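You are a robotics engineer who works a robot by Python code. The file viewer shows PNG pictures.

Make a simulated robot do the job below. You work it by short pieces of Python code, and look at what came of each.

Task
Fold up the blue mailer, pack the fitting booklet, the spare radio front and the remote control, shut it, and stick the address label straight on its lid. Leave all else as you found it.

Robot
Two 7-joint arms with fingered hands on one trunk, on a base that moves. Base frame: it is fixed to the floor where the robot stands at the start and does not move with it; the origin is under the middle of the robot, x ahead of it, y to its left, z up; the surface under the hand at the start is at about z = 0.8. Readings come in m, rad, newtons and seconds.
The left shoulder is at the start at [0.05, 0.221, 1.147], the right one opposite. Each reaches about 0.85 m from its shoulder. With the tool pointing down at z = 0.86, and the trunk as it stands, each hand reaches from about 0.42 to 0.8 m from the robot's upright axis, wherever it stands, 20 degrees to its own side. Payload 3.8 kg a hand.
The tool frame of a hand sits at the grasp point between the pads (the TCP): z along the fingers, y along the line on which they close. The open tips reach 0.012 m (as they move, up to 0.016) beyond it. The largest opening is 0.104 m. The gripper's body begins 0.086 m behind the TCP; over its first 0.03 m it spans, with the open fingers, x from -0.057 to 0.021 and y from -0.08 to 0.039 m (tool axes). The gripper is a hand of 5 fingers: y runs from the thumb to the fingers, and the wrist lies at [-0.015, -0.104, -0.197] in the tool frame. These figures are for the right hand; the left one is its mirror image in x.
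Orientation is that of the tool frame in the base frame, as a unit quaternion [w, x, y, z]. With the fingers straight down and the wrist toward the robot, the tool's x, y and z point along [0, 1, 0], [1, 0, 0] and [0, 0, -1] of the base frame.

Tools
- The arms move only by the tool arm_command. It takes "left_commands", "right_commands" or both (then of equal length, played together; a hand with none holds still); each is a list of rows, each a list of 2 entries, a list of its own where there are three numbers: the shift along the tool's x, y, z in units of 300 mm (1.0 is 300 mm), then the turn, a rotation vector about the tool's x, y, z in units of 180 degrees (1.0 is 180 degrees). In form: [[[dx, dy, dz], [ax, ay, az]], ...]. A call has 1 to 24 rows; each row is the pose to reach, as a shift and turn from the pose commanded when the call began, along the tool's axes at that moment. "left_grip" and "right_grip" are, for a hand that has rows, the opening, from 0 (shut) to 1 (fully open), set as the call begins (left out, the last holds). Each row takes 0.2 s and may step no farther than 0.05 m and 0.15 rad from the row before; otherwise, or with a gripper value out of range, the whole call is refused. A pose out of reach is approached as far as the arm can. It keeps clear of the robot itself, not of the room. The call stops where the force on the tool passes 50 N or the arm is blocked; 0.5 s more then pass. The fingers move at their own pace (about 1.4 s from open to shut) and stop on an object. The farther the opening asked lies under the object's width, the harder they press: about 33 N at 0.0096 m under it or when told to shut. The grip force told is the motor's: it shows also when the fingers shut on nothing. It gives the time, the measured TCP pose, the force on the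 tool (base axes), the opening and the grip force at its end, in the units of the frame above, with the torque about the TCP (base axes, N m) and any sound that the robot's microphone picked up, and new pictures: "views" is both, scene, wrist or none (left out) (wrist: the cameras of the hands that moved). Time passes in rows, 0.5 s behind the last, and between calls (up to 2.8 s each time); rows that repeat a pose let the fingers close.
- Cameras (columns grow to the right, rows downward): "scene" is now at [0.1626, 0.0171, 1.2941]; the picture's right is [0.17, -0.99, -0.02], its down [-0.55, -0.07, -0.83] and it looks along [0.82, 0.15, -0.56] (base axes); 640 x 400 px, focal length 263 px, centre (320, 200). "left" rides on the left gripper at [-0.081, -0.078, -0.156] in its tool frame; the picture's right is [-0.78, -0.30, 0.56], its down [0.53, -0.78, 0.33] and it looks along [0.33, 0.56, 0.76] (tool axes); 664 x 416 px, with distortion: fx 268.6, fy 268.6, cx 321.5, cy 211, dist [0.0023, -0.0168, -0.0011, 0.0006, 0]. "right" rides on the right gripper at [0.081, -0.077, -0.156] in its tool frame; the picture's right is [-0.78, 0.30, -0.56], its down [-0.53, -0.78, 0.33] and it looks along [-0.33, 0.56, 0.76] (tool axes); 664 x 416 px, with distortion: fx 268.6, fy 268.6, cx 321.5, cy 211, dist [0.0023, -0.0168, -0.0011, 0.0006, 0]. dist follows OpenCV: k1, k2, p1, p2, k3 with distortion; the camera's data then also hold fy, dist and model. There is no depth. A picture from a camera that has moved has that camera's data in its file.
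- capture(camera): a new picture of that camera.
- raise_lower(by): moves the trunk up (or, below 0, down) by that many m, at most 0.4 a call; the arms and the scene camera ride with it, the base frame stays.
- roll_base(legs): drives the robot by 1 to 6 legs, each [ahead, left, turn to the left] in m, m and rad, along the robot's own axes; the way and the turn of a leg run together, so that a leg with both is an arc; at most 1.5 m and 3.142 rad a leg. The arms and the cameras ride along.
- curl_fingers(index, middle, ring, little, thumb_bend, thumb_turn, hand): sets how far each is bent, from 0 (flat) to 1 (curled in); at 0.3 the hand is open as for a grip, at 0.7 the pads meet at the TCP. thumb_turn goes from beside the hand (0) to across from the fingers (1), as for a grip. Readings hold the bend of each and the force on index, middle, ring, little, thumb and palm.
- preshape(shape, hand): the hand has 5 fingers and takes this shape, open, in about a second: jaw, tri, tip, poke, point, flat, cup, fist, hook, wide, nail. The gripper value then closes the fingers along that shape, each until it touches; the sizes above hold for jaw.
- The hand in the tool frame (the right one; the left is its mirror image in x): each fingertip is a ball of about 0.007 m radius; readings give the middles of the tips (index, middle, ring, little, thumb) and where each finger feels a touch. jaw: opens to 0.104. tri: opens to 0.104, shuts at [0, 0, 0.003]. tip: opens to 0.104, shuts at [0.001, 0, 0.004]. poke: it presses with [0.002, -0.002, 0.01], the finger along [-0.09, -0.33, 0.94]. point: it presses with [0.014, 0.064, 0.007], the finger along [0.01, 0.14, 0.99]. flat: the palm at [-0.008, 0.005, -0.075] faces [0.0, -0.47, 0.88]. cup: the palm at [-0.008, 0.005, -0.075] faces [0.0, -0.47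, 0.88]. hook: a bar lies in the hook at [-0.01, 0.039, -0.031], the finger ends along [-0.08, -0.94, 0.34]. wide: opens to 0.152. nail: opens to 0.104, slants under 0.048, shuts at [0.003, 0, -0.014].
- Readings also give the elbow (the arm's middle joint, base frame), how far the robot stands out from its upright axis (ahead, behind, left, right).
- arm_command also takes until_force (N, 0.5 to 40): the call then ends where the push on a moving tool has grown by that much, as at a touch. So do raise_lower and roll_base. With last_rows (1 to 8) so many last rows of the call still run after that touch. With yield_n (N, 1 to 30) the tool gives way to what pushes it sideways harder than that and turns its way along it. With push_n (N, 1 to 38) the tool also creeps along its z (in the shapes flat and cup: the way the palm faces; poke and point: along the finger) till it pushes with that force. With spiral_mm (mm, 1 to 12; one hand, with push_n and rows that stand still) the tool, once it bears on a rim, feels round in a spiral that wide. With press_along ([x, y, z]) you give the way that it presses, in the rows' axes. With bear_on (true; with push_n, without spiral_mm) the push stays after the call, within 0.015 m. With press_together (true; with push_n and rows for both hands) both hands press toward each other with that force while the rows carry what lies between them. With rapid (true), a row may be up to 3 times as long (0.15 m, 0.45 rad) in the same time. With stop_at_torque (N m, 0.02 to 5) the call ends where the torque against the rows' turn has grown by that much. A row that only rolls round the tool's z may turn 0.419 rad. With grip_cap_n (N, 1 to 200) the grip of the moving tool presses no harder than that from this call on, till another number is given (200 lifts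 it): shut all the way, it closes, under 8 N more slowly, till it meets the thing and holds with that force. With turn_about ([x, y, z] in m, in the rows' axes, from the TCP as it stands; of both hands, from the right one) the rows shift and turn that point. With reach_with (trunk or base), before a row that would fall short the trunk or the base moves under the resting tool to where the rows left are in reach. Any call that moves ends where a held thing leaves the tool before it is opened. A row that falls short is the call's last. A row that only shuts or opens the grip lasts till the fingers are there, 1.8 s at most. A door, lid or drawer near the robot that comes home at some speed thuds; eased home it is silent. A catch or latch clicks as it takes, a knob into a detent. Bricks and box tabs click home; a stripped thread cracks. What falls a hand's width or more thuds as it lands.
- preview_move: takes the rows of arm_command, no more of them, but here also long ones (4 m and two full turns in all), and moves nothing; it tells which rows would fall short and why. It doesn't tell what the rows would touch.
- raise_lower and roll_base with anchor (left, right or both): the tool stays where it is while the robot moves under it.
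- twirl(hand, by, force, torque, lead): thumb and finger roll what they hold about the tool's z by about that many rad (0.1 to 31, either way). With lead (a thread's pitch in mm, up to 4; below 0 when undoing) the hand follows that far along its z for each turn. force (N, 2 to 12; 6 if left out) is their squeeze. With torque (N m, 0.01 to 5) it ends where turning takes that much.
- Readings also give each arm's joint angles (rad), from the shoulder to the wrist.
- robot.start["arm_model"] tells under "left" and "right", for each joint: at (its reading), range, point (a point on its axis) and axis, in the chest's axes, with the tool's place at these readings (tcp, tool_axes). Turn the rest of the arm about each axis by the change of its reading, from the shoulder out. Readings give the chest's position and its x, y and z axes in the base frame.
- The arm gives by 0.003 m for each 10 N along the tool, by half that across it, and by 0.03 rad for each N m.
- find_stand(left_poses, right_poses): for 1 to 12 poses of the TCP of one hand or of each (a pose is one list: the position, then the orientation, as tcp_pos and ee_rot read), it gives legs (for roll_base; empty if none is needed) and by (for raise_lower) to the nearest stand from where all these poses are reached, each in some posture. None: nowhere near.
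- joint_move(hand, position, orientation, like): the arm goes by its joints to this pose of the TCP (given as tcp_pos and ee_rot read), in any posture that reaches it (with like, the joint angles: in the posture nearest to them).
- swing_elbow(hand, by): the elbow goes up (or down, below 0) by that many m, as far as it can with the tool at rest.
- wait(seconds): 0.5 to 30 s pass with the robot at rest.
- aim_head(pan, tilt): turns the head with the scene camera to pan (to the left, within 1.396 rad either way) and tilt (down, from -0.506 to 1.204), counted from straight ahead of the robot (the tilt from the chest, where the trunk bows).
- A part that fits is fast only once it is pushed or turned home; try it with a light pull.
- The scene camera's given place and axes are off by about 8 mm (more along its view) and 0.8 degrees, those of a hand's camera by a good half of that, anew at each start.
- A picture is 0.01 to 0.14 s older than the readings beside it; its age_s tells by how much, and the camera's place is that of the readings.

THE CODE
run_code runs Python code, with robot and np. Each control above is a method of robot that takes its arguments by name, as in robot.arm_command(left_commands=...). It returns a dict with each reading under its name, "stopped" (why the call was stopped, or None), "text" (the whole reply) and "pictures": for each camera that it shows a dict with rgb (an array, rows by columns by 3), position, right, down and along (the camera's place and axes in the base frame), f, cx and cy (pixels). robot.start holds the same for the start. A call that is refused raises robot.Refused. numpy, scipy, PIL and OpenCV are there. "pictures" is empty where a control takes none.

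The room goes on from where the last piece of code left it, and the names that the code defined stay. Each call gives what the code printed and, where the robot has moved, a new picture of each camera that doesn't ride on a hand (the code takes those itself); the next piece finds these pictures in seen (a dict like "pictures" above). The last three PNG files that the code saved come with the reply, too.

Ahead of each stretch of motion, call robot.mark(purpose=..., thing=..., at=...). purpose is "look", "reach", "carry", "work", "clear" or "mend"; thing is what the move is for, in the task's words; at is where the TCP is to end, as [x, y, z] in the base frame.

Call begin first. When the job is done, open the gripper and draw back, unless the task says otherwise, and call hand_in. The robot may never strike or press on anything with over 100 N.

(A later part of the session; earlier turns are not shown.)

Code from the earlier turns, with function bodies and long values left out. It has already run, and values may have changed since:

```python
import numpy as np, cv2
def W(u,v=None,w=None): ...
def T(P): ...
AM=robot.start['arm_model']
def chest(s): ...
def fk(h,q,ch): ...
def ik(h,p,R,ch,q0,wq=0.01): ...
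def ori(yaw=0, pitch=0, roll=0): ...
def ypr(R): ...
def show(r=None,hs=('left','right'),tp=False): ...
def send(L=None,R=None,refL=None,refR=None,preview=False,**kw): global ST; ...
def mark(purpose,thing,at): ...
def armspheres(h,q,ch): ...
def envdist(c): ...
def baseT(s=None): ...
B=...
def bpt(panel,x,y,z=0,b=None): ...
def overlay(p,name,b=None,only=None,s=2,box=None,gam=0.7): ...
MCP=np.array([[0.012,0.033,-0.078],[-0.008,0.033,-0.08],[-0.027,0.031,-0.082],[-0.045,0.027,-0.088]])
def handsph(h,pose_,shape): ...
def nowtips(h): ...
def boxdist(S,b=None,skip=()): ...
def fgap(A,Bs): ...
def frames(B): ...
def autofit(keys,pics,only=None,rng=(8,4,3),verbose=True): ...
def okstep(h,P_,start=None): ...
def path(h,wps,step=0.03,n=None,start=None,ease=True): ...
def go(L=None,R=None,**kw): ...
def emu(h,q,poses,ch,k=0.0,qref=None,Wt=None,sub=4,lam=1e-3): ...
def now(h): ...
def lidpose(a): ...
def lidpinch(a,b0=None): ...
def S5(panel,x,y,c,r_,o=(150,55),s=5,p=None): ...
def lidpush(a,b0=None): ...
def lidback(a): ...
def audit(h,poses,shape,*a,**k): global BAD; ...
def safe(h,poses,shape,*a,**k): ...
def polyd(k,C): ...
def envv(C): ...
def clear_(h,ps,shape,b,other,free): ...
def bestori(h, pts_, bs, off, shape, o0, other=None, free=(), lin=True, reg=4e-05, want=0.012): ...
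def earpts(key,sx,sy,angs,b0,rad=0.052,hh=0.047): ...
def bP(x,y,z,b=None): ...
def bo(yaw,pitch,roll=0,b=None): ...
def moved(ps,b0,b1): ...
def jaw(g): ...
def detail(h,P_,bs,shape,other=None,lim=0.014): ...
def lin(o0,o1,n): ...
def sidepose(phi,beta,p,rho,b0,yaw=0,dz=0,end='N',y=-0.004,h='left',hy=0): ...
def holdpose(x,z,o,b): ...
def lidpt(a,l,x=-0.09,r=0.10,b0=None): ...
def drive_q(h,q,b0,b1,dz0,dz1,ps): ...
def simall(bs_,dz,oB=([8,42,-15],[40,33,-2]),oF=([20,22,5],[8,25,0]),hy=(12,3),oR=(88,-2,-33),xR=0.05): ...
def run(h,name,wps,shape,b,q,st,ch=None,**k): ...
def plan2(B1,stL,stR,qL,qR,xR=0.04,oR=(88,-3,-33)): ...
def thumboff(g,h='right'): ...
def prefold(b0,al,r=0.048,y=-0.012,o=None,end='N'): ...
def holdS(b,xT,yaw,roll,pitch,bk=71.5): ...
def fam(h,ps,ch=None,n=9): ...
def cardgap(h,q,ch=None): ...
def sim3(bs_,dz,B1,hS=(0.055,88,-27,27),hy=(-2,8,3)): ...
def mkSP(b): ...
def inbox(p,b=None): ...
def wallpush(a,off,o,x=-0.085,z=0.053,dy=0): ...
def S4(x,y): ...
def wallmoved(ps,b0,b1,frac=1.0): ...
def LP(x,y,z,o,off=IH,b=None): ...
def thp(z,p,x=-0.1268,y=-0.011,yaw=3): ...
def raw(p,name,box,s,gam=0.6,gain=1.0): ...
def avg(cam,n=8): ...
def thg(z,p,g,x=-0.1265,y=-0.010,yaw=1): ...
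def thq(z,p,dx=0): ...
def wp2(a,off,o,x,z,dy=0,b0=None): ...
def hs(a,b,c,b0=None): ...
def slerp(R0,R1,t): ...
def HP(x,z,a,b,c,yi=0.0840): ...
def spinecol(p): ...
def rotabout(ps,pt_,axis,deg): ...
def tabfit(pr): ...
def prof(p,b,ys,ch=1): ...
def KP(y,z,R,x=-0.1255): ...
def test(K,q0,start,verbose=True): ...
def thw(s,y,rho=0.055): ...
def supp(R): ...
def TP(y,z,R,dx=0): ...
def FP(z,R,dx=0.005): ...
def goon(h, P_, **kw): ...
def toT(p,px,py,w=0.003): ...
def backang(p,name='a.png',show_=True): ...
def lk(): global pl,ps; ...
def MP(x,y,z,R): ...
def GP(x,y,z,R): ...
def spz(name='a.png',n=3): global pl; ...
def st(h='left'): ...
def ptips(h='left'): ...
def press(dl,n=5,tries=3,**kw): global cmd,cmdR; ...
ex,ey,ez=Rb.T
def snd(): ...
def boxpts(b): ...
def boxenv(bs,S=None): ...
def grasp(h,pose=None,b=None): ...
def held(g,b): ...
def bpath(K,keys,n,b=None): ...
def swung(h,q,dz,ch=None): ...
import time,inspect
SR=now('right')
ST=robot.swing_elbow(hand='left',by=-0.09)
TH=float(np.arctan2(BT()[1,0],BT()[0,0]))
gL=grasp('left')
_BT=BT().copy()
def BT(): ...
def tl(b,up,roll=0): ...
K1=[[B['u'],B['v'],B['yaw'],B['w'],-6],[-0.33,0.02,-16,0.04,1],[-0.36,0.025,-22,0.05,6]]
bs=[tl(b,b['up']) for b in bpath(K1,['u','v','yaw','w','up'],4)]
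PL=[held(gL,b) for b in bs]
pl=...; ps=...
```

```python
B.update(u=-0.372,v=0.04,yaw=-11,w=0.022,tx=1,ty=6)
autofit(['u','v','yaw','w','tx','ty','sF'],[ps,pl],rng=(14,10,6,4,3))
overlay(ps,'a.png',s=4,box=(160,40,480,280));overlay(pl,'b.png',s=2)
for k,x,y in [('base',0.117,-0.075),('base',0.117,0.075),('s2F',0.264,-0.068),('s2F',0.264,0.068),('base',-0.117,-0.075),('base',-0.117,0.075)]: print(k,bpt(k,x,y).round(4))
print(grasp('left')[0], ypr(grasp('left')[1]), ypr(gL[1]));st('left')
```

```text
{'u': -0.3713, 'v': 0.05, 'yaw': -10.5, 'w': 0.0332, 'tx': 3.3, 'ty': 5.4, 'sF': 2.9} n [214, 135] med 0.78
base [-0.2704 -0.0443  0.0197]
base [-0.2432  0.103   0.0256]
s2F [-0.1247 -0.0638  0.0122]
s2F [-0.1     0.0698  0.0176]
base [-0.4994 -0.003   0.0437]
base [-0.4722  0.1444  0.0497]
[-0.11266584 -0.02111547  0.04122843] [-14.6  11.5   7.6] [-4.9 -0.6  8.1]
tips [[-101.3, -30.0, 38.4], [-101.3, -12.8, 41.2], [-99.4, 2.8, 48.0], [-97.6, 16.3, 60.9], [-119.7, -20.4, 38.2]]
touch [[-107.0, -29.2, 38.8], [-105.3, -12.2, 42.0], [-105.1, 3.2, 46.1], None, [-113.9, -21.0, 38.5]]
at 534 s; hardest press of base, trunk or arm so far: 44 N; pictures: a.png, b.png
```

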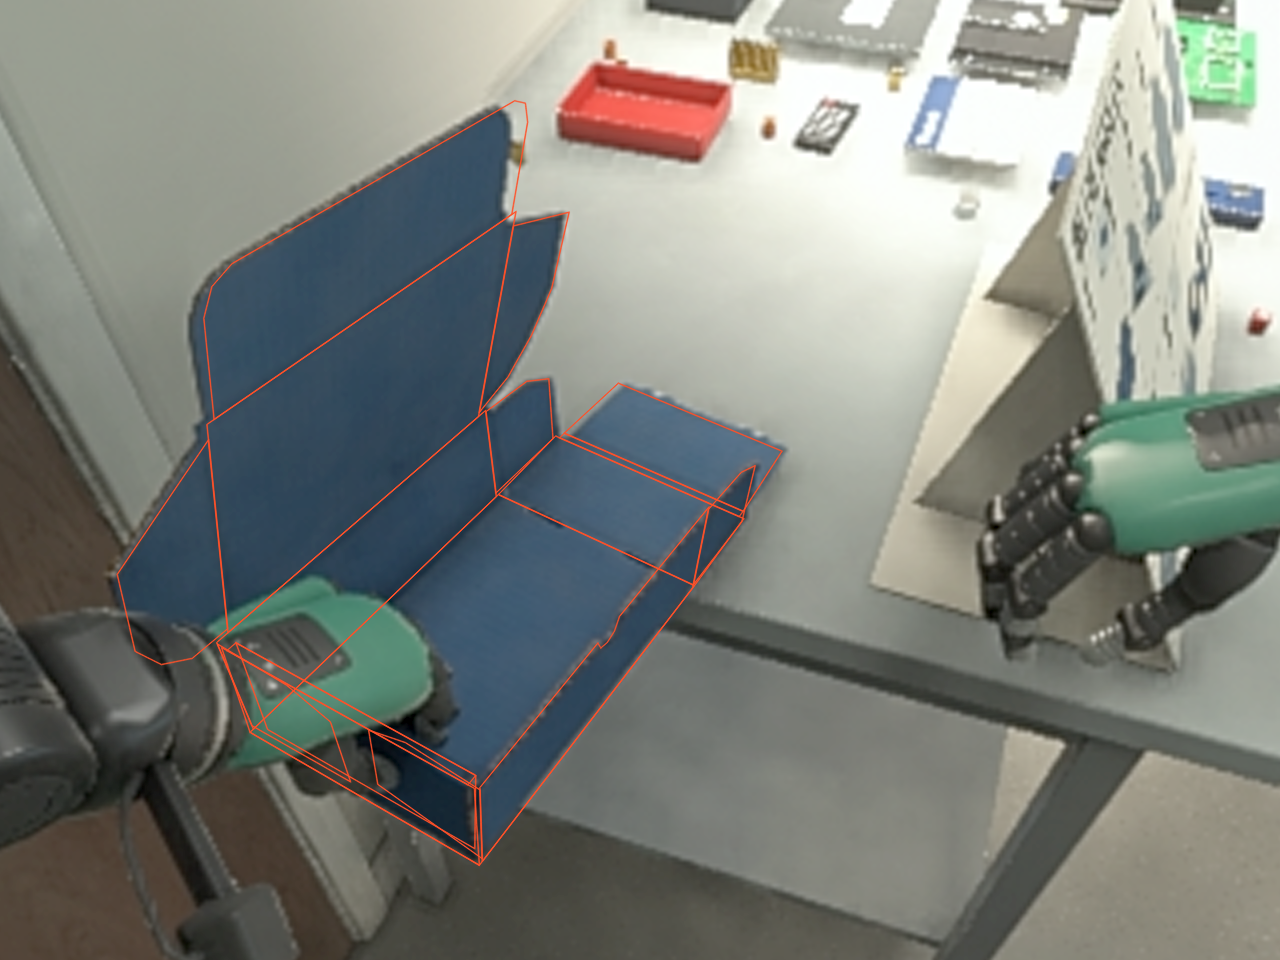

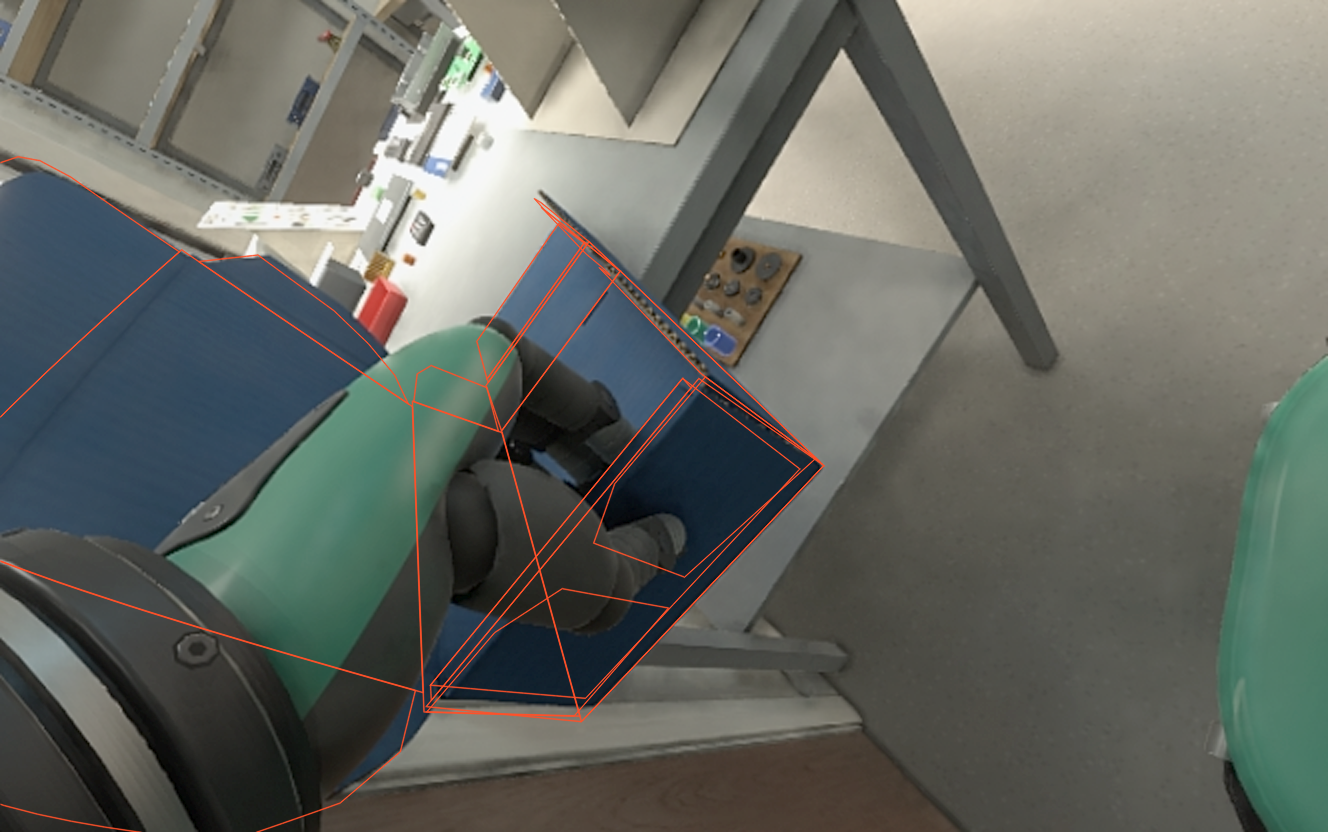

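```python
print(np.round(AM['right']['range'],2).tolist());print(np.round(AM['left']['range'],2).tolist())
pr=avg('right',4)
autofit(['u','v','yaw','w','tx','ty','sF','lid','back','tuck'],[ps,pl,pr],rng=(6,4,3))
overlay(ps,'a.png',s=4,box=(160,40,480,280));overlay(pl,'b.png',s=2);overlay(pr,'c.png',s=2)
for k,x,y in [('base',0.117,-0.075),('base',0.117,0.075),('s2F',0.264,-0.068),('s2F',0.264,0.068),('base',-0.117,-0.075),('base',-0.117,0.075)]: print(k,bpt(k,x,y).round(4))
print(grasp('left')[0], ypr(grasp('left')[1]));st('left');print(ST['right_joint angles'])
```

```text
[[-1.15, 2.97], [-0.4, 2.57], [-2.57, 2.57], [0.03, 2.51], [-2.86, 2.86], [-2.01, 2.01], [-3.0, 3.0]]
[[-1.15, 2.97], [-0.4, 2.57], [-2.57, 2.57], [0.03, 2.51], [-2.86, 2.86], [-2.01, 2.01], [-3.0, 3.0]]
{'u': -0.3663, 'v': 0.0511, 'yaw': -10.7, 'w': 0.0275, 'tx': 2.7, 'ty': 4.5, 'sF': 2.2, 'lid': 13.4, 'back': 85.6, 'tuck': 4.2} n [213, 109, 99] med 0.5
base [-0.2656 -0.0438  0.0166]
base [-0.2378  0.1035  0.0214]
s2F [-0.1199 -0.0639  0.0098]
s2F [-0.0948  0.0696  0.0141]
base [-0.4948 -0.0013  0.0367]
base [-0.467   0.1461  0.0414]
[-0.11704882 -0.02377532  0.04828486] [-14.5  10.4   7.8]
tips [[-105.7, -32.6, 45.2], [-105.8, -15.4, 48.1], [-103.8, 0.1, 55.0], [-101.8, 13.6, 68.0], [-124.1, -23.1, 45.4]]
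touch [[-111.4, -31.9, 45.7], [-109.7, -14.8, 49.0], [-109.5, 0.6, 53.2], None, [-118.3, -23.6, 45.6]]
[0.656, 1.182, -0.677, 1.936, -1.213, 1.14, 2.101]
at 534 s; hardest press of base, trunk or arm so far: 44 N; pictures: a.png, b.png, c.png
```

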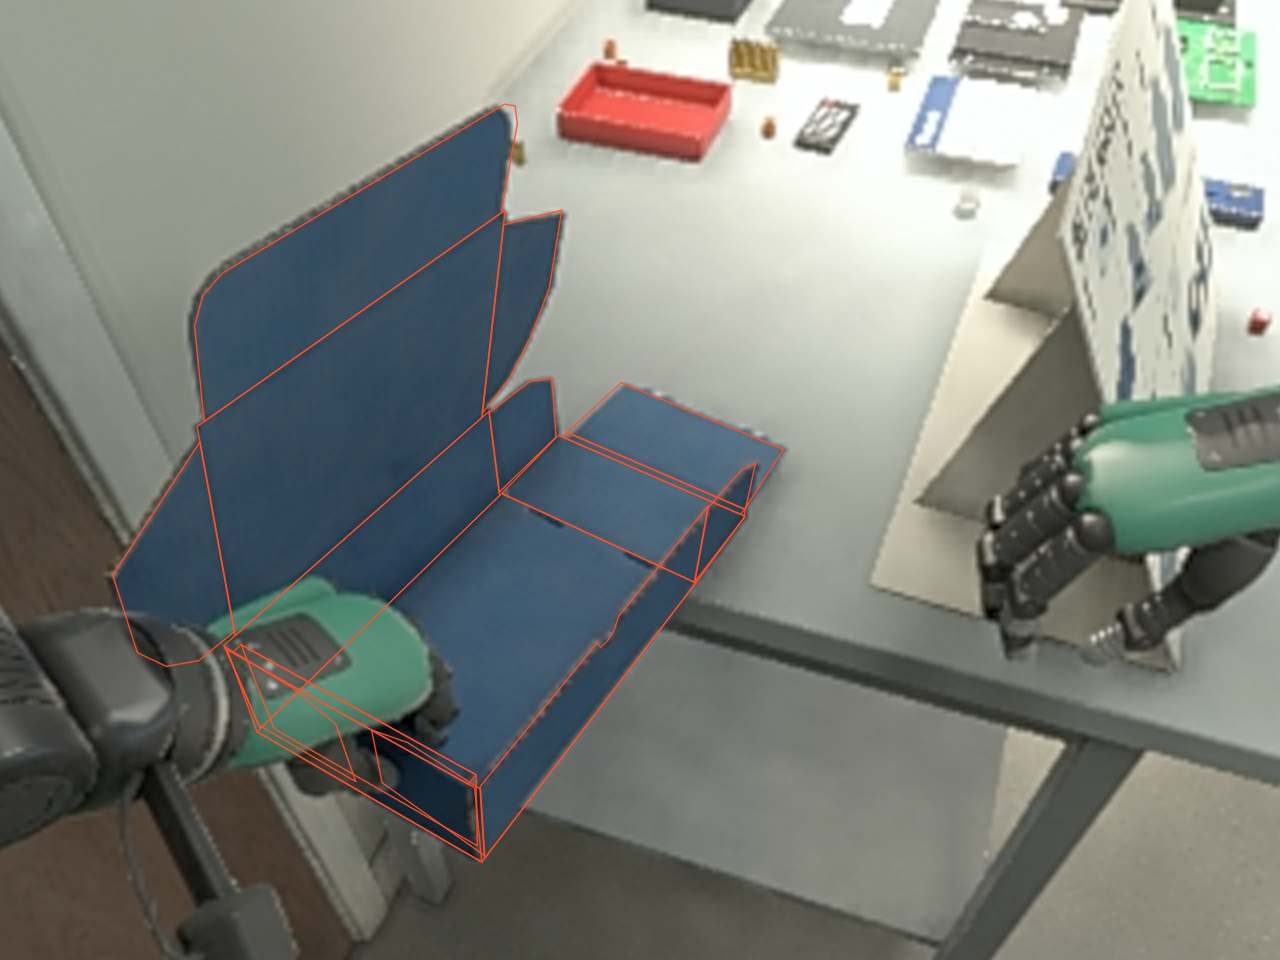

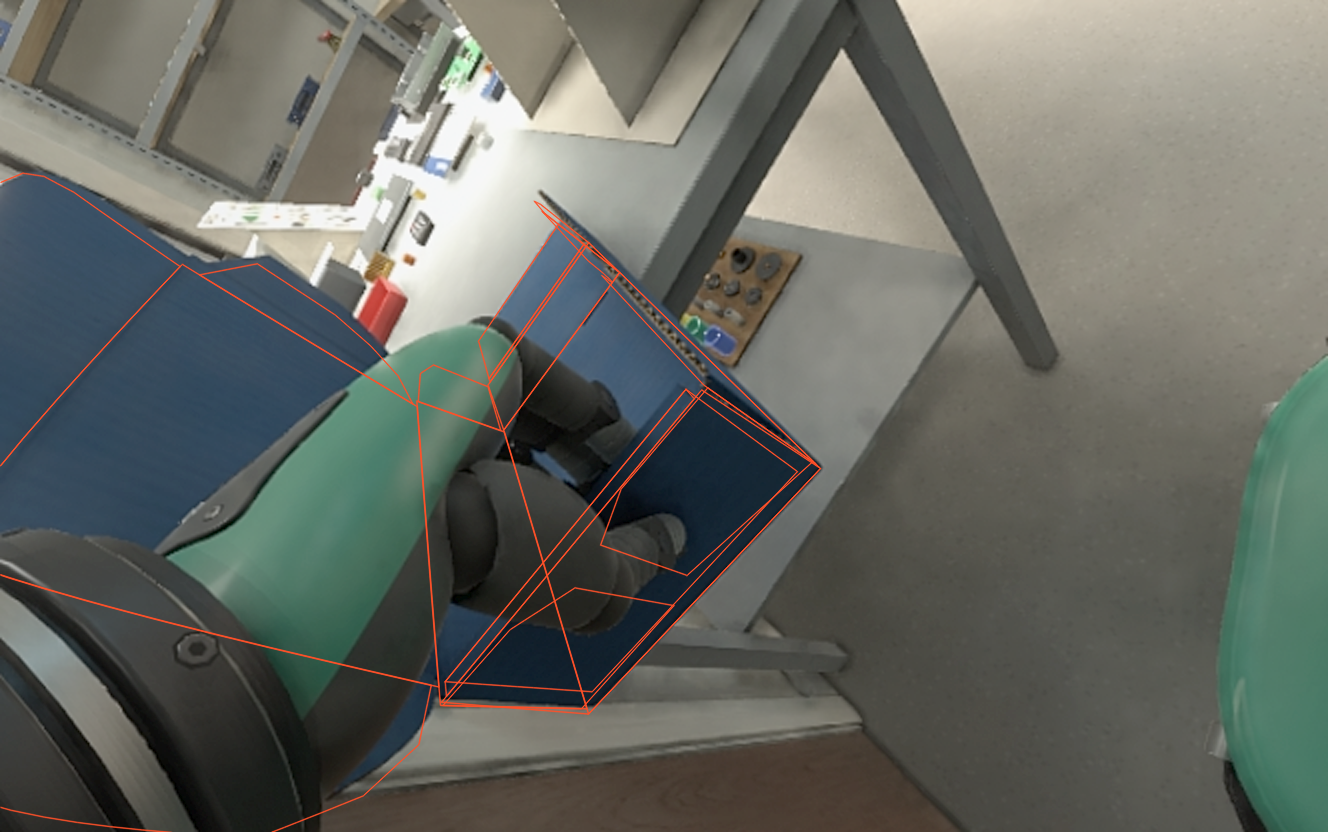

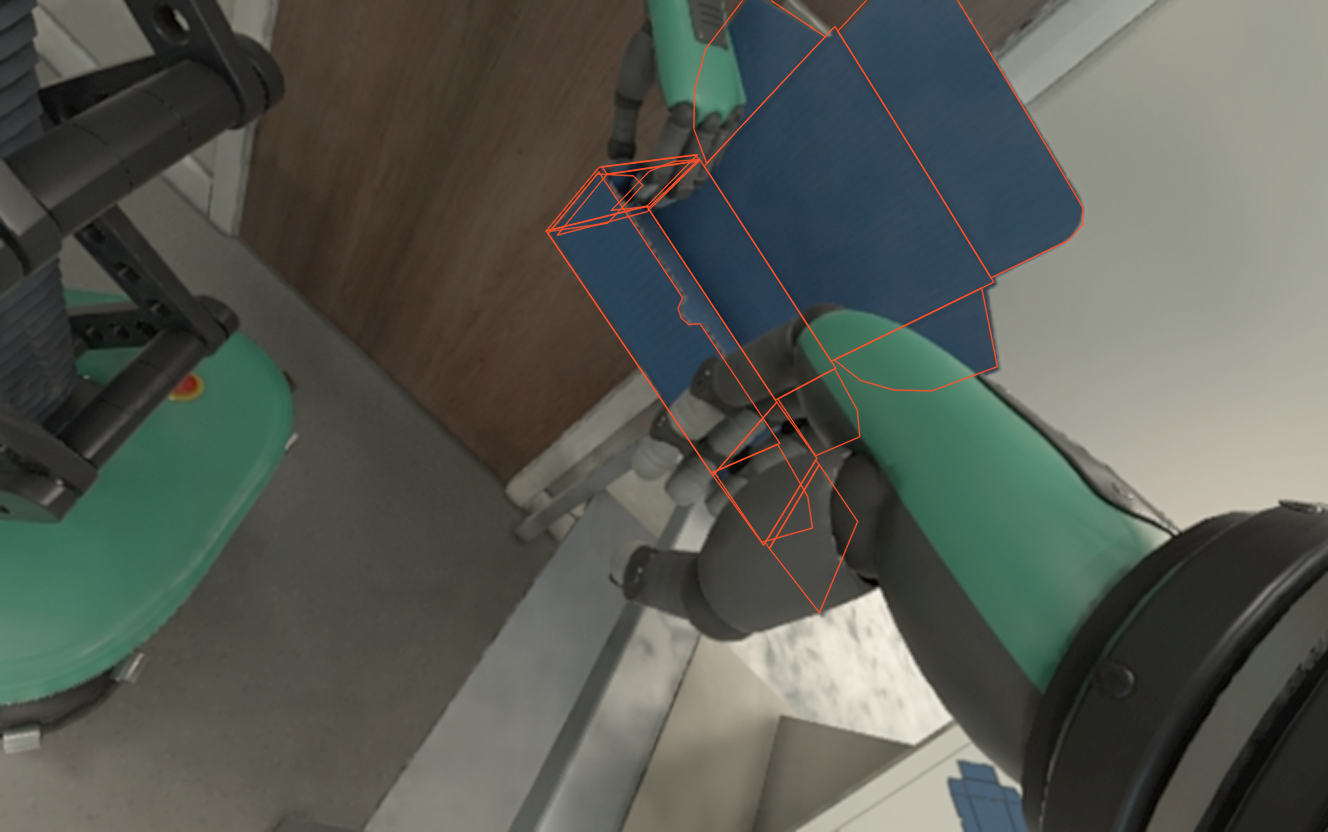

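```python
print([k for k in ST.keys()])
print(ST['text'][:1500])
raw(pr,'c.png',(300,200,560,416),4);raw(ps,'a.png',(260,110,400,230),8)
```

```text
['stopped', 'text', 't', 'left_tcp_pos', 'left_ee_rot', 'left_ft_force', 'left_torque', 'left_finger_gap', 'left_gripper_force', 'left_shape', 'left_bend', 'left_finger forces', 'left_fingertips', 'left_touch', 'left_joint angles', 'left_elbow', 'right_tcp_pos', 'right_ee_rot', 'right_ft_force', 'right_torque', 'right_finger_gap', 'right_gripper_force', 'right_shape', 'right_bend', 'right_finger forces', 'right_fingertips', 'right_joint angles', 'right_elbow', "left joints allow a turn about the tool's z of", 'trunk travel left (down, up)', 'robot x, y, heading', 'stands out', 'chest position', 'chest axes', 'head pan, tilt', 'hardest press of base, trunk or arm so far', 'stops so far', 'pictures']
t: 534.0
left_tcp_pos: [0.3055, 0.2861, 0.8864]
left_ee_rot: [0.022, 0.956, 0.282, 0.082]
left_ft_force: [-0.8, 0.3, -0.8]
left_torque: [0.04, 0.11, 0.01]
left_finger_gap: 0.0057
left_gripper_force: 32.8
left_shape: jaw
left_bend: [0.66, 0.69, 0.7, 0.71, 0.68, 1.0]
left_finger forces: [18.9, 9.3, 4.3, 0.1, 32.4, 0.0]
left_fingertips: [[-0.0061, 0.0126, 0.0046], [0.0108, 0.0084, 0.0032], [0.0271, 0.0073, -0.0018], [0.0423, 0.0079, -0.0129], [-0.0015, -0.0074, 0.0014]]
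left_touch: [[-0.0067, 0.0071, 0.003], [0.0105, 0.0047, 0.0016], [0.0259, 0.0015, -0.0012], -, [-0.0005, -0.0017, 0.0024]]
left_joint angles: [0.131, 0.937, -0.487, 2.375, 0.637, -1.052, 0.093]
left_elbow: [0.0608, 0.66, 1.0293]
right_tcp_pos: [0.2725, -0.0279, 0.9483]
right_ee_rot: [0.015, 0.138, 0.986, 0.087]
right_ft_force: [0.2, 0.5, -0.4]
right_torque: [0.03, 0.02, 0.01]
right_finger_gap: 0.0205
right_gripper_force: 0.1
right_shape: jaw
right_bend: [0.61, 0.62, 0.61, 0.61, 0.63, 1.0]
right_finger forces: [0.1, 0.0, 0.1, 0.0, 0.1, 0.1]
right_fingertips: [[0.007, 0.0182, 0.0038], [-0.0112, 0.0183, 0.0042], [-0.0287, 0.0193, 0.0], [-0.043, 0.0207, -0.0125], [0.0001, -0.0205, 0.0033]]
right_joint angles: [0.656, 1.182, -0.677, 1.936, -1.213, 1.14, 2.101]
right_elbow: [-0.0647, -0.2632, 1.1151]
left joints allow a turn about the tool's z of: [3.84, -2.094]
trunk travel left (down, up): [-0.286, 0.171]
robot x, y, heading: [-0.0917, 0.2368, -0.193]
stands out: [0.47, 0.352, 0.525, 0.56]
chest position: [-0.0998, 0
at 534 s; hardest press of base, trunk or arm so far: 44 N; pictures: c.png, a.png
```

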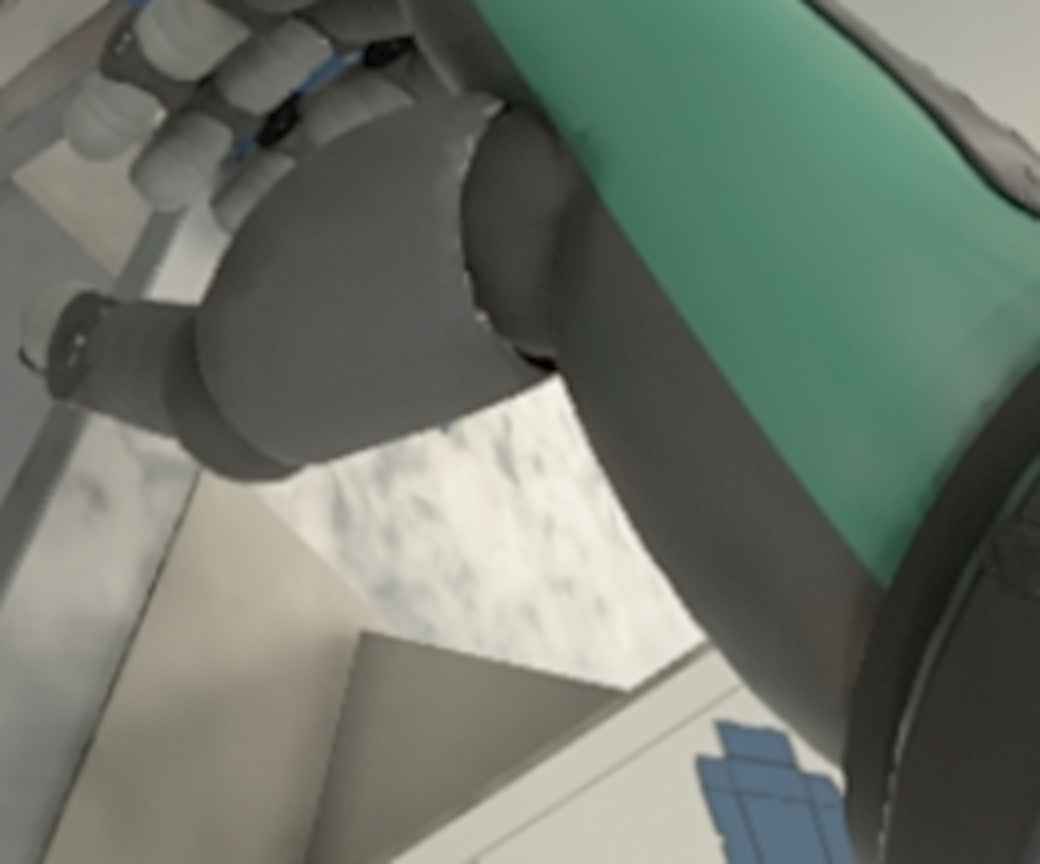

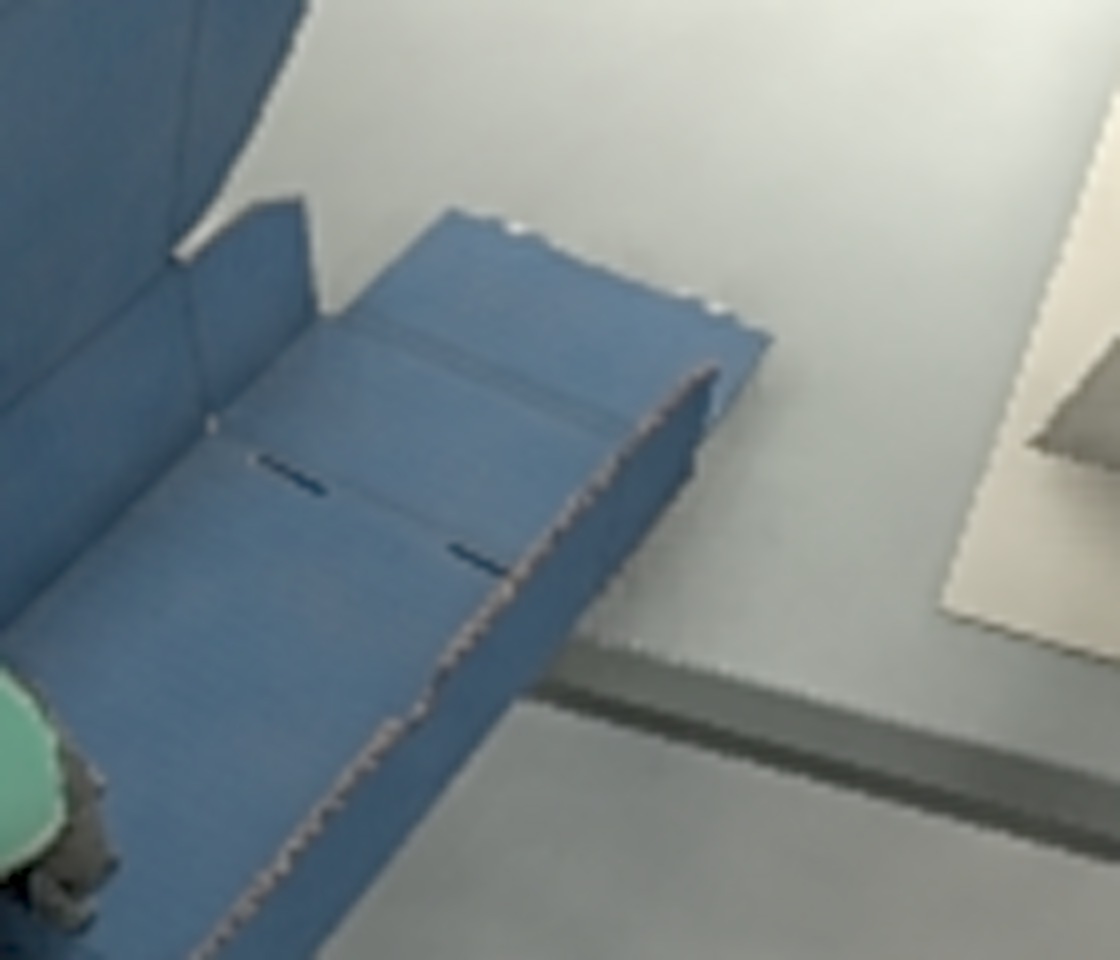

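```python
gL0=(np.array([-0.1165,-0.0245,0.0495]),ori(-7,-5,7.5))
gL=grasp('left')
K1=[[B['u'],B['v'],B['yaw'],B['w'],-4.9],[-0.375,0.02,-25,0.052,-4.5],[-0.375,-0.005,-44,0.065,-6],[-0.35,-0.015,-66,0.072,-8],[-0.29,-0.005,-84,0.078,-11],[-0.25,0.0,-88,0.072,-13]]
bs=[tl(b,b['up'],1.5) for b in bpath(K1,['u','v','yaw','w','up'],16)];PL=[held(gL,b) for b in bs];print(okstep('left',PL))
S,q=audit('left',PL,nowtips('left'),bs=bs,other=SR,skip=('sN','s1N','s2N','eFN','eBN'));boxenv(bs,SR)
Q=emu('left',ST['left_joint angles'],PL,chest(ST),sub=2)
for q_,p,b in list(zip(Q,PL,bs))[1::2]: print(q_.round(2),T(fk('left',q_,chest(ST))[2][3]).round(3),p[0].round(3),ypr(p[1]),bpt('s2F',0.264,-0.068,0,b).round(3),bpt('s2F',0.264,0.068,0,b).round(3))
r=send(L=PL,preview=True)
```

```text
True
left err 0.000 {'wall': (0.024, 'elbow', 4)} min|j6| 0.99 limit j4 0.13 q [ 1.35  0.19 -0.86  0.59  1.47 -1.74 -1.86]
box {'rib': (0.02, 6), 'post': (0.142, 14), 'wall': (0.204, 11), 'handle': (0.146, 8), 'card': (0.023, 13), 'arm': (0.035, 9)}
[ 0.17  1.01 -0.46  2.38  0.84 -1.   -0.06] [-0.884  0.258  0.247] [-0.488  0.044  0.102] [-33.9   5.6   8.1] [-0.145 -0.117  0.028] [-0.101  0.012  0.032]
[ 0.26  1.05 -0.47  2.33  1.1  -0.99 -0.32] [-0.874  0.269  0.26 ] [-0.486  0.046  0.115] [-44.7   5.5   8.1] [-0.179 -0.176  0.04 ] [-0.112 -0.058  0.044]
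[ 0.39  1.01 -0.5   2.22  1.33 -1.09 -0.6 ] [-0.851  0.27   0.259] [-0.476  0.052  0.124] [-56.2   4.4   7.8] [-0.221 -0.226  0.043] [-0.131 -0.124  0.046]
[ 0.54  0.92 -0.55  2.05  1.48 -1.25 -0.86] [-0.817  0.264  0.252] [-0.457  0.062  0.131] [-68.    3.5   7.5] [-0.264 -0.26   0.043] [-0.156 -0.178  0.046]
[ 0.72  0.78 -0.62  1.82  1.56 -1.43 -1.09] [-0.765  0.251  0.248] [-0.424  0.072  0.136] [-79.6   2.4   7.2] [-0.299 -0.28   0.041] [-0.177 -0.221  0.045]
[ 0.92  0.62 -0.7   1.52  1.58 -1.6  -1.32] [-0.706  0.231  0.26 ] [-0.381  0.086  0.143] [-90.5   1.1   6.9] [-0.325 -0.282  0.039] [-0.194 -0.247  0.042]
[ 1.13  0.43 -0.78  1.11  1.54 -1.72 -1.58] [-0.642  0.198  0.292] [-0.327  0.097  0.149] [-99.8  -0.7   6.4] [-0.33  -0.271  0.033] [-0.195 -0.257  0.037]
[ 1.35  0.19 -0.86  0.59  1.47 -1.74 -1.86] [-0.586  0.146  0.341] [-0.279  0.102  0.146] [-104.1   -2.6    5.8] [-0.309 -0.26   0.018] [-0.173 -0.256  0.021]
every row is in reach
left fingertips at the last pose, as now bent (base frame): [[0.496, 0.226, 0.942], [0.51, 0.216, 0.945], [0.523, 0.206, 0.95], [0.531, 0.195, 0.964], [0.513, 0.236, 0.946]]
at 534 s; hardest press of base, trunk or arm so far: 44 N; pictures: scene
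```

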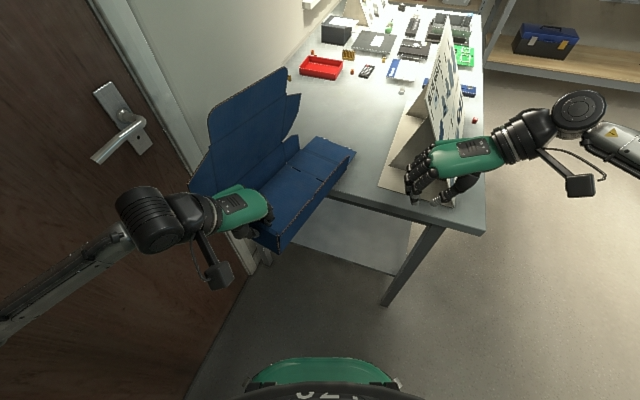

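```python
Sx=np.diag([-1.,1,1])
def hr(a,b,c,b0=None):
    M=frames(b0 or B)['base'][:3,:3];return M@Sx@(M.T@hs(a,b,c,b0))@Sx
BF=dict(B,u=-0.18,v=0.065,yaw=-135,w=0,tx=0,ty=0,sF=0)
ch=chest(ST);qn=np.array(ST['right_joint angles'])
def jsweep(h,q0,q1,shape,b=None,other=None,n=20,ch=None):
    ch=ch or chest(ST);worst={};tc=[]
    for t in np.linspace(0,1,n+1):
        q=q0+(q1-q0)*t;a,A,_,_=fk(h,q,ch);ps_=(T(a),BT().T@A);tc.append(ps_[0])
        S=[s for s in armspheres(h,q,ch) if s[2] in ('upper','elbow','fore','wrist')]+handsph(h,ps_,shape);D=boxdist(S,b)
        for c,r_,nm in S:
            for k,d in envdist(c).items():
                if k not in D or d-r_<D[k][0]: D[k]=(round(float(d-r_),3),nm)
        if other is not None: D['other']=fgap(S,other)
        for k,v in D.items():
            if k not in worst or v[0]<worst[k][0]: worst[k]=v+(round(t,2),)
    print({k:v for k,v in worst.items() if v[0]<0.12});return np.array(tc)
for P_,R_ in [((-0.40,-0.2,0.17),hr(45,0,0,BF)),((-0.45,-0.27,0.2),hr(50,0,0,BF)),((-0.45,-0.3,0.18),hr(70,0,-60,BF)),((-0.47,-0.3,0.18),ori(60,10,0))]:
    for q0 in ([0.6,0.7,-0.8,2.0,0.8,-1.0,0.0],):
        q1,e1,e2=ik('right',W(P_),BT()@R_,ch,np.array(q0));print(P_,ypr(R_),q1.round(2),round(e1,4),round(e2,3))
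        tc=jsweep('right',qn,q1,nowtips('right'),B,now('left'));print(tc[::4].round(2).tolist())
```

```text
(-0.4, -0.2, 0.17) [-45.  -0.  45.] [ 0.35  0.61 -1.    2.48 -0.47 -1.98  2.28] 0.0185 0.074
{'card': (0.079, 'palm', np.float64(0.05))}
[[-0.35, -0.24, 0.15], [-0.36, -0.11, 0.2], [-0.34, -0.06, 0.27], [-0.31, -0.07, 0.28], [-0.32, -0.12, 0.23], [-0.39, -0.19, 0.16]]
(-0.45, -0.27, 0.2) [-45.   0.  40.] [ 1.72  0.81 -1.81  2.48  0.94 -1.98  2.97] 0.0721 0.314
{'card': (0.079, 'palm', np.float64(0.05)), 'tuck': (0.109, 'f0tip', np.float64(0.5))}
[[-0.35, -0.24, 0.15], [-0.37, -0.09, 0.28], [-0.35, -0.03, 0.36], [-0.33, -0.02, 0.34], [-0.35, -0.08, 0.24], [-0.4, -0.22, 0.19]]
(-0.45, -0.3, 0.18) [16.5 17.5  9.8] [-0.48  0.43  0.52  2.48  1.08 -1.18  0.08] 0.0745 0.372
{'card': (0.035, 'thumbtip', np.float64(0.6))}
[[-0.35, -0.24, 0.15], [-0.35, -0.13, 0.28], [-0.29, -0.14, 0.36], [-0.23, -0.22, 0.33], [-0.26, -0.28, 0.22], [-0.39, -0.32, 0.15]]
(-0.47, -0.3, 0.18) [60. 10.  0.] [-0.2   0.36  0.5   2.48  1.27 -1.71 -0.46] 0.0371 0.206
{'card': (0.037, 'f0tip', np.float64(0.75))}
[[-0.35, -0.24, 0.15], [-0.33, -0.12, 0.31], [-0.24, -0.16, 0.4], [-0.2, -0.24, 0.34], [-0.28, -0.28, 0.22], [-0.43, -0.31, 0.17]]
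at 534 s; hardest press of base, trunk or arm so far: 44 N; pictures: none, as the robot has not moved
```

```python
lo,hi=np.array(AM['right']['range']).T
def best_ik(h,pose,ch=None,seeds=None):
    ch=ch or chest(ST);out=[]
    for q0 in seeds or ([1.0,0.5,-1.3,1.6,0.5,-1.0,0.8],[0.6,0.3,-0.6,1.7,0.2,-1.2,0.8],[0.9,1.0,-1.3,1.9,0.8,-1.0,0.5]):
        q,e1,e2=ik(h,W(pose[0]),BT()@pose[1],ch,np.array(q0));out.append((e1+0.2*e2-0.001*np.minimum(q-lo,hi-q).min(),q))
    return min(out,key=lambda a:a[0])
for yaw in (-120,-135):
  b=dict(BF,yaw=yaw)
  for a,bb,c in [(45,0,0),(30,0,0),(30,-20,0),(45,-20,0),(30,0,-25),(45,0,-25),(45,-20,-25),(20,-20,-25),(40,0,-88),(60,0,-88),(90,0,-88),(20,0,-88)]:
    R_=hr(a,bb,c,b);e,q=best_ik('right',(bP(0.15,0,0.04,b),R_));print(yaw,a,bb,c,round(e,3),q.round(2),T(fk('right',q,ch)[2][3]).round(2))
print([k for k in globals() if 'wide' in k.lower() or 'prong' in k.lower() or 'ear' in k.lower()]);print(MCP)
```

```text
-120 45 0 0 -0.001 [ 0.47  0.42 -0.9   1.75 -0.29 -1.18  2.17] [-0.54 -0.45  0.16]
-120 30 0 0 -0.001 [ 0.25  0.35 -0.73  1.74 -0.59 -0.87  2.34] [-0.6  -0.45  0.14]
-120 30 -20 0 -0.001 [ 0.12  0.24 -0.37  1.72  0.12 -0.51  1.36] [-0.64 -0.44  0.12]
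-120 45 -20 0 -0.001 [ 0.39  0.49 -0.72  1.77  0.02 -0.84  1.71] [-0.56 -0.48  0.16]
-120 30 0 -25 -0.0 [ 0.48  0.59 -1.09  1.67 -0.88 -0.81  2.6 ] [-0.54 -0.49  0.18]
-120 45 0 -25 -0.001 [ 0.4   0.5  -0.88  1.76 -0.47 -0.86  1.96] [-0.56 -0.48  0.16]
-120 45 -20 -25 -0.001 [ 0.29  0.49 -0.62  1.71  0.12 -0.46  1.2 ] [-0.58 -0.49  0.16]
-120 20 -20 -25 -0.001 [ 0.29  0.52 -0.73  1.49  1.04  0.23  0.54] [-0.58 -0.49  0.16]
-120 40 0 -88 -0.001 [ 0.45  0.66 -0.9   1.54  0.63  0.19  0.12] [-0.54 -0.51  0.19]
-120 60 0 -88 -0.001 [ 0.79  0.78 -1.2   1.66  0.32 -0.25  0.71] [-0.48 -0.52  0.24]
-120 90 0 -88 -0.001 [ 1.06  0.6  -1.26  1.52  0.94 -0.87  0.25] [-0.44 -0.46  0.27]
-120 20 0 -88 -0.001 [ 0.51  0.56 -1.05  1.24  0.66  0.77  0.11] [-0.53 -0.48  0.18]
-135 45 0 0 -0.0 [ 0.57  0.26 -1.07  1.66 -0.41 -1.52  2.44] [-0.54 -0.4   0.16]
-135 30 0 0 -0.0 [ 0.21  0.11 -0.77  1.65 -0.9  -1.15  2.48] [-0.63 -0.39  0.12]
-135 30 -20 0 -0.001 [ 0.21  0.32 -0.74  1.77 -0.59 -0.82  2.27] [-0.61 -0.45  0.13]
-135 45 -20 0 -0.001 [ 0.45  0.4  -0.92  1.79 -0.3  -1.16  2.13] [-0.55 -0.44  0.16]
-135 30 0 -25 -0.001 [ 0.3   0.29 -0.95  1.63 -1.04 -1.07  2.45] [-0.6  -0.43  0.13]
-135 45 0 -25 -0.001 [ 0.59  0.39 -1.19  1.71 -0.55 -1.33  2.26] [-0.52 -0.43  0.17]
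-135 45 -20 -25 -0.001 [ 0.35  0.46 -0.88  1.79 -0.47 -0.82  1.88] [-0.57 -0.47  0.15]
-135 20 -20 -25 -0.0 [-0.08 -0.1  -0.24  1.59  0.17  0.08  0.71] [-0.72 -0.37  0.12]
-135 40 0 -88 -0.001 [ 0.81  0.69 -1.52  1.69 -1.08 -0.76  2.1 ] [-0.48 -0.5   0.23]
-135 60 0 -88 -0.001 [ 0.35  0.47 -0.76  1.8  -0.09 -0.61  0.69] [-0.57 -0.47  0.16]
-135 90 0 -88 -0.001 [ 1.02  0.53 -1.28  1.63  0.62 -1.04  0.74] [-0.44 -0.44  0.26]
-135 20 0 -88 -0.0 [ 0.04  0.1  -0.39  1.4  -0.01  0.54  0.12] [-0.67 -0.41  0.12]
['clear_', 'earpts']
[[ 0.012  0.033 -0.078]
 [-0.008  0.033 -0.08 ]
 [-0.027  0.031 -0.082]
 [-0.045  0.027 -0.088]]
at 534 s; hardest press of base, trunk or arm so far: 44 N; pictures: none, as the robot has not moved
```

```python
for P_,R_ in [((-0.35,-0.22,0.19),hr(90,0,-88,BF)),((-0.35,-0.22,0.19),hr(80,-20,-70,BF)),((-0.35,-0.22,0.2),ori(20,0,10)),((-0.35,-0.2,0.2),ori(0,0,20)),((-0.35,-0.2,0.2),ori(40,-10,0))]:
    for q0 in ([0.6,0.7,-0.8,2.0,0.8,-1.0,0.0],[1.0,1.1,-1.1,2.0,0.8,-1.0,0.5]):
        q1,e1,e2=ik('right',W(P_),BT()@R_,ch,np.array(q0));print(P_,ypr(R_),q1.round(2),round(e1,4),round(e2,3))
        tc=jsweep('right',qn,q1,nowtips('right'),B,now('left'));print(tc[::4].round(2).tolist())
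```

```text
(-0.35, -0.22, 0.19) [43.  0.  0.] [ 0.56  1.04 -0.49  2.36  0.92 -1.38  0.55] 0.0 0.0
{'card': (0.002, 'f3tip', np.float64(0.8))}
[[-0.35, -0.24, 0.15], [-0.33, -0.14, 0.26], [-0.28, -0.12, 0.35], [-0.23, -0.14, 0.35], [-0.25, -0.18, 0.27], [-0.35, -0.22, 0.19]]
(-0.35, -0.22, 0.19) [43.  0.  0.] [ 1.04  1.26 -1.02  2.36  1.02 -1.16  0.7 ] 0.0 0.0
{'card': (0.012, 'f3tip', np.float64(0.8))}
[[-0.35, -0.24, 0.15], [-0.34, -0.15, 0.25], [-0.3, -0.11, 0.34], [-0.26, -0.13, 0.34], [-0.26, -0.16, 0.27], [-0.35, -0.22, 0.19]]
(-0.35, -0.22, 0.19) [45.3  9.4  3.4] [ 0.2   1.01 -0.19  2.42  0.88 -1.19  0.44] 0.0 0.0
{'card': (0.005, 'f2tip', np.float64(0.8))}
[[-0.35, -0.24, 0.15], [-0.34, -0.14, 0.26], [-0.29, -0.13, 0.34], [-0.25, -0.15, 0.34], [-0.26, -0.19, 0.27], [-0.35, -0.22, 0.19]]
(-0.35, -0.22, 0.19) [45.3  9.4  3.4] [ 0.98  1.42 -1.05  2.42  0.95 -0.85  0.74] 0.0 0.0
{'card': (0.029, 'f3tip', np.float64(0.8))}
[[-0.35, -0.24, 0.15], [-0.36, -0.16, 0.24], [-0.33, -0.13, 0.31], [-0.29, -0.13, 0.32], [-0.29, -0.17, 0.27], [-0.35, -0.22, 0.19]]
(-0.35, -0.22, 0.2) [20. -0. 10.] [ 0.41  0.88 -0.32  2.41  0.74 -1.57  0.9 ] 0.0 0.0
{'card': (-0.002, 'f2tip', np.float64(0.8))}
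[[-0.35, -0.24, 0.15], [-0.33, -0.13, 0.27], [-0.28, -0.11, 0.36], [-0.23, -0.15, 0.36], [-0.25, -0.18, 0.28], [-0.35, -0.22, 0.2]]
(-0.35, -0.22, 0.2) [20. -0. 10.] [ 1.01  1.27 -0.97  2.41  0.92 -1.25  1.19] 0.0 0.0
{'card': (0.015, 'f3tip', np.float64(0.8))}
[[-0.35, -0.24, 0.15], [-0.34, -0.14, 0.26], [-0.31, -0.11, 0.34], [-0.26, -0.13, 0.35], [-0.27, -0.16, 0.28], [-0.35, -0.22, 0.2]]
(-0.35, -0.2, 0.2) [-0. -0. 20.] [ 0.3   0.56 -0.27  2.46  0.38 -1.74  1.1 ] 0.0 0.0
{'card': (0.006, 'f2tip', np.float64(0.8))}
[[-0.35, -0.24, 0.15], [-0.34, -0.11, 0.27], [-0.28, -0.09, 0.37], [-0.23, -0.13, 0.37], [-0.25, -0.17, 0.29], [-0.35, -0.2, 0.2]]
(-0.35, -0.2, 0.2) [-0. -0. 20.] [ 0.9   1.17 -0.92  2.46  0.71 -1.4   1.64] 0.0 0.0
{'card': (0.03, 'f3', np.float64(0.8))}
[[-0.35, -0.24, 0.15], [-0.35, -0.14, 0.25], [-0.31, -0.1, 0.34], [-0.27, -0.11, 0.35], [-0.28, -0.14, 0.28], [-0.35, -0.2, 0.2]]
(-0.35, -0.2, 0.2) [ 40. -10.   0.] [ 0.79  0.83 -0.62  2.22  0.95 -1.67  0.59] 0.0 0.0
{'card': (-0.001, 'f3', np.float64(0.85))}
[[-0.35, -0.24, 0.15], [-0.32, -0.13, 0.28], [-0.25, -0.11, 0.37], [-0.19, -0.13, 0.35], [-0.23, -0.16, 0.26], [-0.35, -0.2, 0.2]]
(-0.35, -0.2, 0.2) [ 40. -10.   0.] [ 1.16  1.04 -1.03  2.22  1.12 -1.45  0.73] 0.0 0.0
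{'card': (0.012, 'f3', np.float64(0.85))}
[[-0.35, -0.24, 0.15], [-0.33, -0.13, 0.27], [-0.27, -0.1, 0.36], [-0.22, -0.11, 0.35], [-0.24, -0.14, 0.27], [-0.35, -0.2, 0.2]]
at 534 s; hardest press of base, trunk or arm so far: 44 N; pictures: none, as the robot has not moved
```

```python
K1=[[B['u'],B['v'],B['yaw'],B['w'],-4.9],[-0.372,0.015,-22,0.055,-6],[-0.372,-0.022,-41,0.075,-9],[-0.352,-0.03,-64,0.08,-10],[-0.295,-0.01,-83,0.08,-11],[-0.252,0.003,-88,0.072,-13]]
bs=[tl(b,b['up'],1.5) for b in bpath(K1,['u','v','yaw','w','up'],16)];PL=[held(gL,b) for b in bs];print(okstep('left',PL))
PR=path('right',[(np.array([-0.37,-0.245,0.2]),ori(100,14,5))],n=6);PR=PR+[PR[-1]]*10
SR=audit('right',PR,nowtips('right'),bs=bs)[0]
S,q=audit('left',PL,nowtips('left'),bs=bs,other=SR,skip=('sN','s1N','s2N','eFN','eBN'));boxenv(bs,SR)
Q=emu('left',ST['left_joint angles'],PL,chest(ST),sub=2)
for q_,p,b in list(zip(Q,PL,bs))[1::2]: print(q_.round(2),T(fk('left',q_,chest(ST))[2][3]).round(3),p[0].round(3),ypr(p[1]),bpt('s2F',0.264,-0.068,0,b).round(3),bpt('s2F',0.264,0.068,0,b).round(3))
r=send(L=PL,R=PR,preview=True)
```

```text
True
right err 0.000 {} min|j6| 1.11 limit j4 0.49 q [ 0.64  1.29 -0.6   2.02 -1.06  1.11  2.23]
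left err 0.000 {'wall': (0.035, 'elbow', 3)} min|j6| 1.06 limit j4 0.12 q [ 1.34  0.2  -0.84  0.61  1.46 -1.75 -1.85]
box {'rib': (0.008, 6), 'post': (0.14, 15), 'wall': (0.21, 13), 'handle': (0.159, 0), 'card': (0.019, 12), 'arm': (0.077, 9)}
[ 0.21  0.96 -0.49  2.39  0.81 -1.08 -0.02] [-0.873  0.253  0.237] [-0.485  0.036  0.108] [-33.2   4.6   7.8] [-0.142 -0.12   0.027] [-0.1    0.01   0.031]
[ 0.35  0.95 -0.51  2.35  1.02 -1.14 -0.21] [-0.85   0.259  0.242] [-0.481  0.029  0.127] [-43.5   3.2   7.5] [-0.172 -0.184  0.037] [-0.108 -0.064  0.041]
[ 0.49  0.9  -0.55  2.25  1.21 -1.24 -0.43] [-0.822  0.258  0.242] [-0.472  0.028  0.141] [-54.8   1.4   7. ] [-0.212 -0.238  0.039] [-0.126 -0.133  0.043]
[ 0.6   0.84 -0.58  2.09  1.38 -1.34 -0.71] [-0.794  0.255  0.243] [-0.454  0.04   0.146] [-66.7   0.7   6.8] [-0.255 -0.273  0.04 ] [-0.149 -0.187  0.043]
[ 0.74  0.74 -0.63  1.87  1.49 -1.47 -0.98] [-0.753  0.245  0.245] [-0.424  0.054  0.149] [-78.7   0.3   6.7] [-0.295 -0.293  0.04 ] [-0.174 -0.231  0.043]
[ 0.91  0.6  -0.69  1.56  1.54 -1.61 -1.26] [-0.702  0.227  0.258] [-0.382  0.073  0.149] [-90.1  -0.1   6.5] [-0.323 -0.292  0.038] [-0.192 -0.255  0.041]
[ 1.12  0.43 -0.76  1.14  1.53 -1.73 -1.56] [-0.643  0.197  0.289] [-0.329  0.093  0.151] [-99.4  -0.8   6.3] [-0.33  -0.275  0.034] [-0.195 -0.26   0.038]
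[ 1.34  0.2  -0.84  0.61  1.46 -1.75 -1.85] [-0.588  0.148  0.339] [-0.281  0.105  0.146] [-104.1   -2.6    5.8] [-0.311 -0.257  0.018] [-0.175 -0.253  0.021]
every row is in reach
left fingertips at the last pose, as now bent (base frame): [[0.496, 0.229, 0.942], [0.509, 0.22, 0.945], [0.522, 0.21, 0.95], [0.531, 0.199, 0.964], [0.513, 0.239, 0.946]]
right fingertips at the last pose, as now bent (base frame): [[0.252, -0.002, 1.002], [0.268, -0.008, 1.001], [0.284, -0.014, 1.003], [0.298, -0.021, 1.014], [0.243, -0.038, 0.993]]
at 534 s; hardest press of base, trunk or arm so far: 44 N; pictures: scene
```

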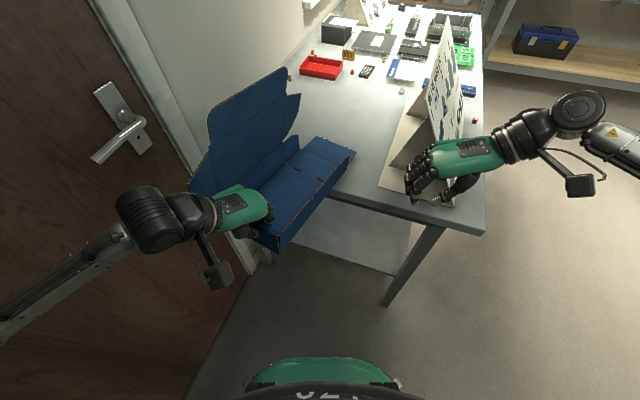

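```python
K1=[[B['u'],B['v'],B['yaw'],B['w'],-4.9],[-0.378,0.017,-22,0.055,-6],[-0.39,-0.016,-41,0.075,-9],[-0.372,-0.022,-64,0.08,-10],[-0.305,-0.002,-84,0.08,-11],[-0.255,0.006,-88,0.072,-13]]
bs=[tl(b,b['up'],1.5) for b in bpath(K1,['u','v','yaw','w','up'],17)];PL=[held(gL,b) for b in bs];print(okstep('left',PL))
S,q=audit('left',PL,nowtips('left'),bs=bs,other=SR,skip=('sN','s1N','s2N','eFN','eBN'));boxenv(bs,SR)
assert not BAD
mark('carry','blue mailer',PL[-1][0])
r=go(L=PL,R=PR);show()
B.update({k:bs[-1][k] for k in B});ps=avg('scene',4);pl=avg('left',4);pr=avg('right',4)
overlay(ps,'a.png',s=4,box=(200,20,520,280));overlay(pl,'b.png',s=2);overlay(pr,'c.png',s=2)
```

```text
True
left err 0.000 {'wall': (0.027, 'elbow', 6)} min|j6| 1.06 limit j4 0.11 q [ 1.33  0.22 -0.84  0.64  1.46 -1.76 -1.84]
box {'rib': (0.027, 6), 'post': (0.137, 16), 'wall': (0.203, 14), 'handle': (0.159, 0), 'card': (0.026, 14), 'arm': (0.079, 9)}
t 538.0 stopped: None []
  left [-0.281   0.1084  0.1478] [-104.1   -2.9    5.9] F [ 0.4 -0.7  0. ] gap 0.0056 ff [17.2, 10.4, 4.3, 0.4, 32.1, 0.0] elb [-0.59  0.15  0.34] [('left_touch', [[-0.0079, 0.0069, 0.0032], [0.0069, 0.0054, 0.0014], [0.0273, 0.0031, -0.0009], [0.0388, 0.0032, -0.0138], [-0.0005, -0.0041, 0.0031]])]
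  right [-0.3698 -0.2434  0.2014] [100.2  13.7   5.1] F [-0.4  0.   0.2] gap 0.0205 ff [0.1, 0.0, 0.0, 0.0, 0.0, 0.0] elb [-0.53 -0.64  0.35] []
at 538 s; hardest press of base, trunk or arm so far: 44 N; pictures: scene, a.png, b.png, c.png
```

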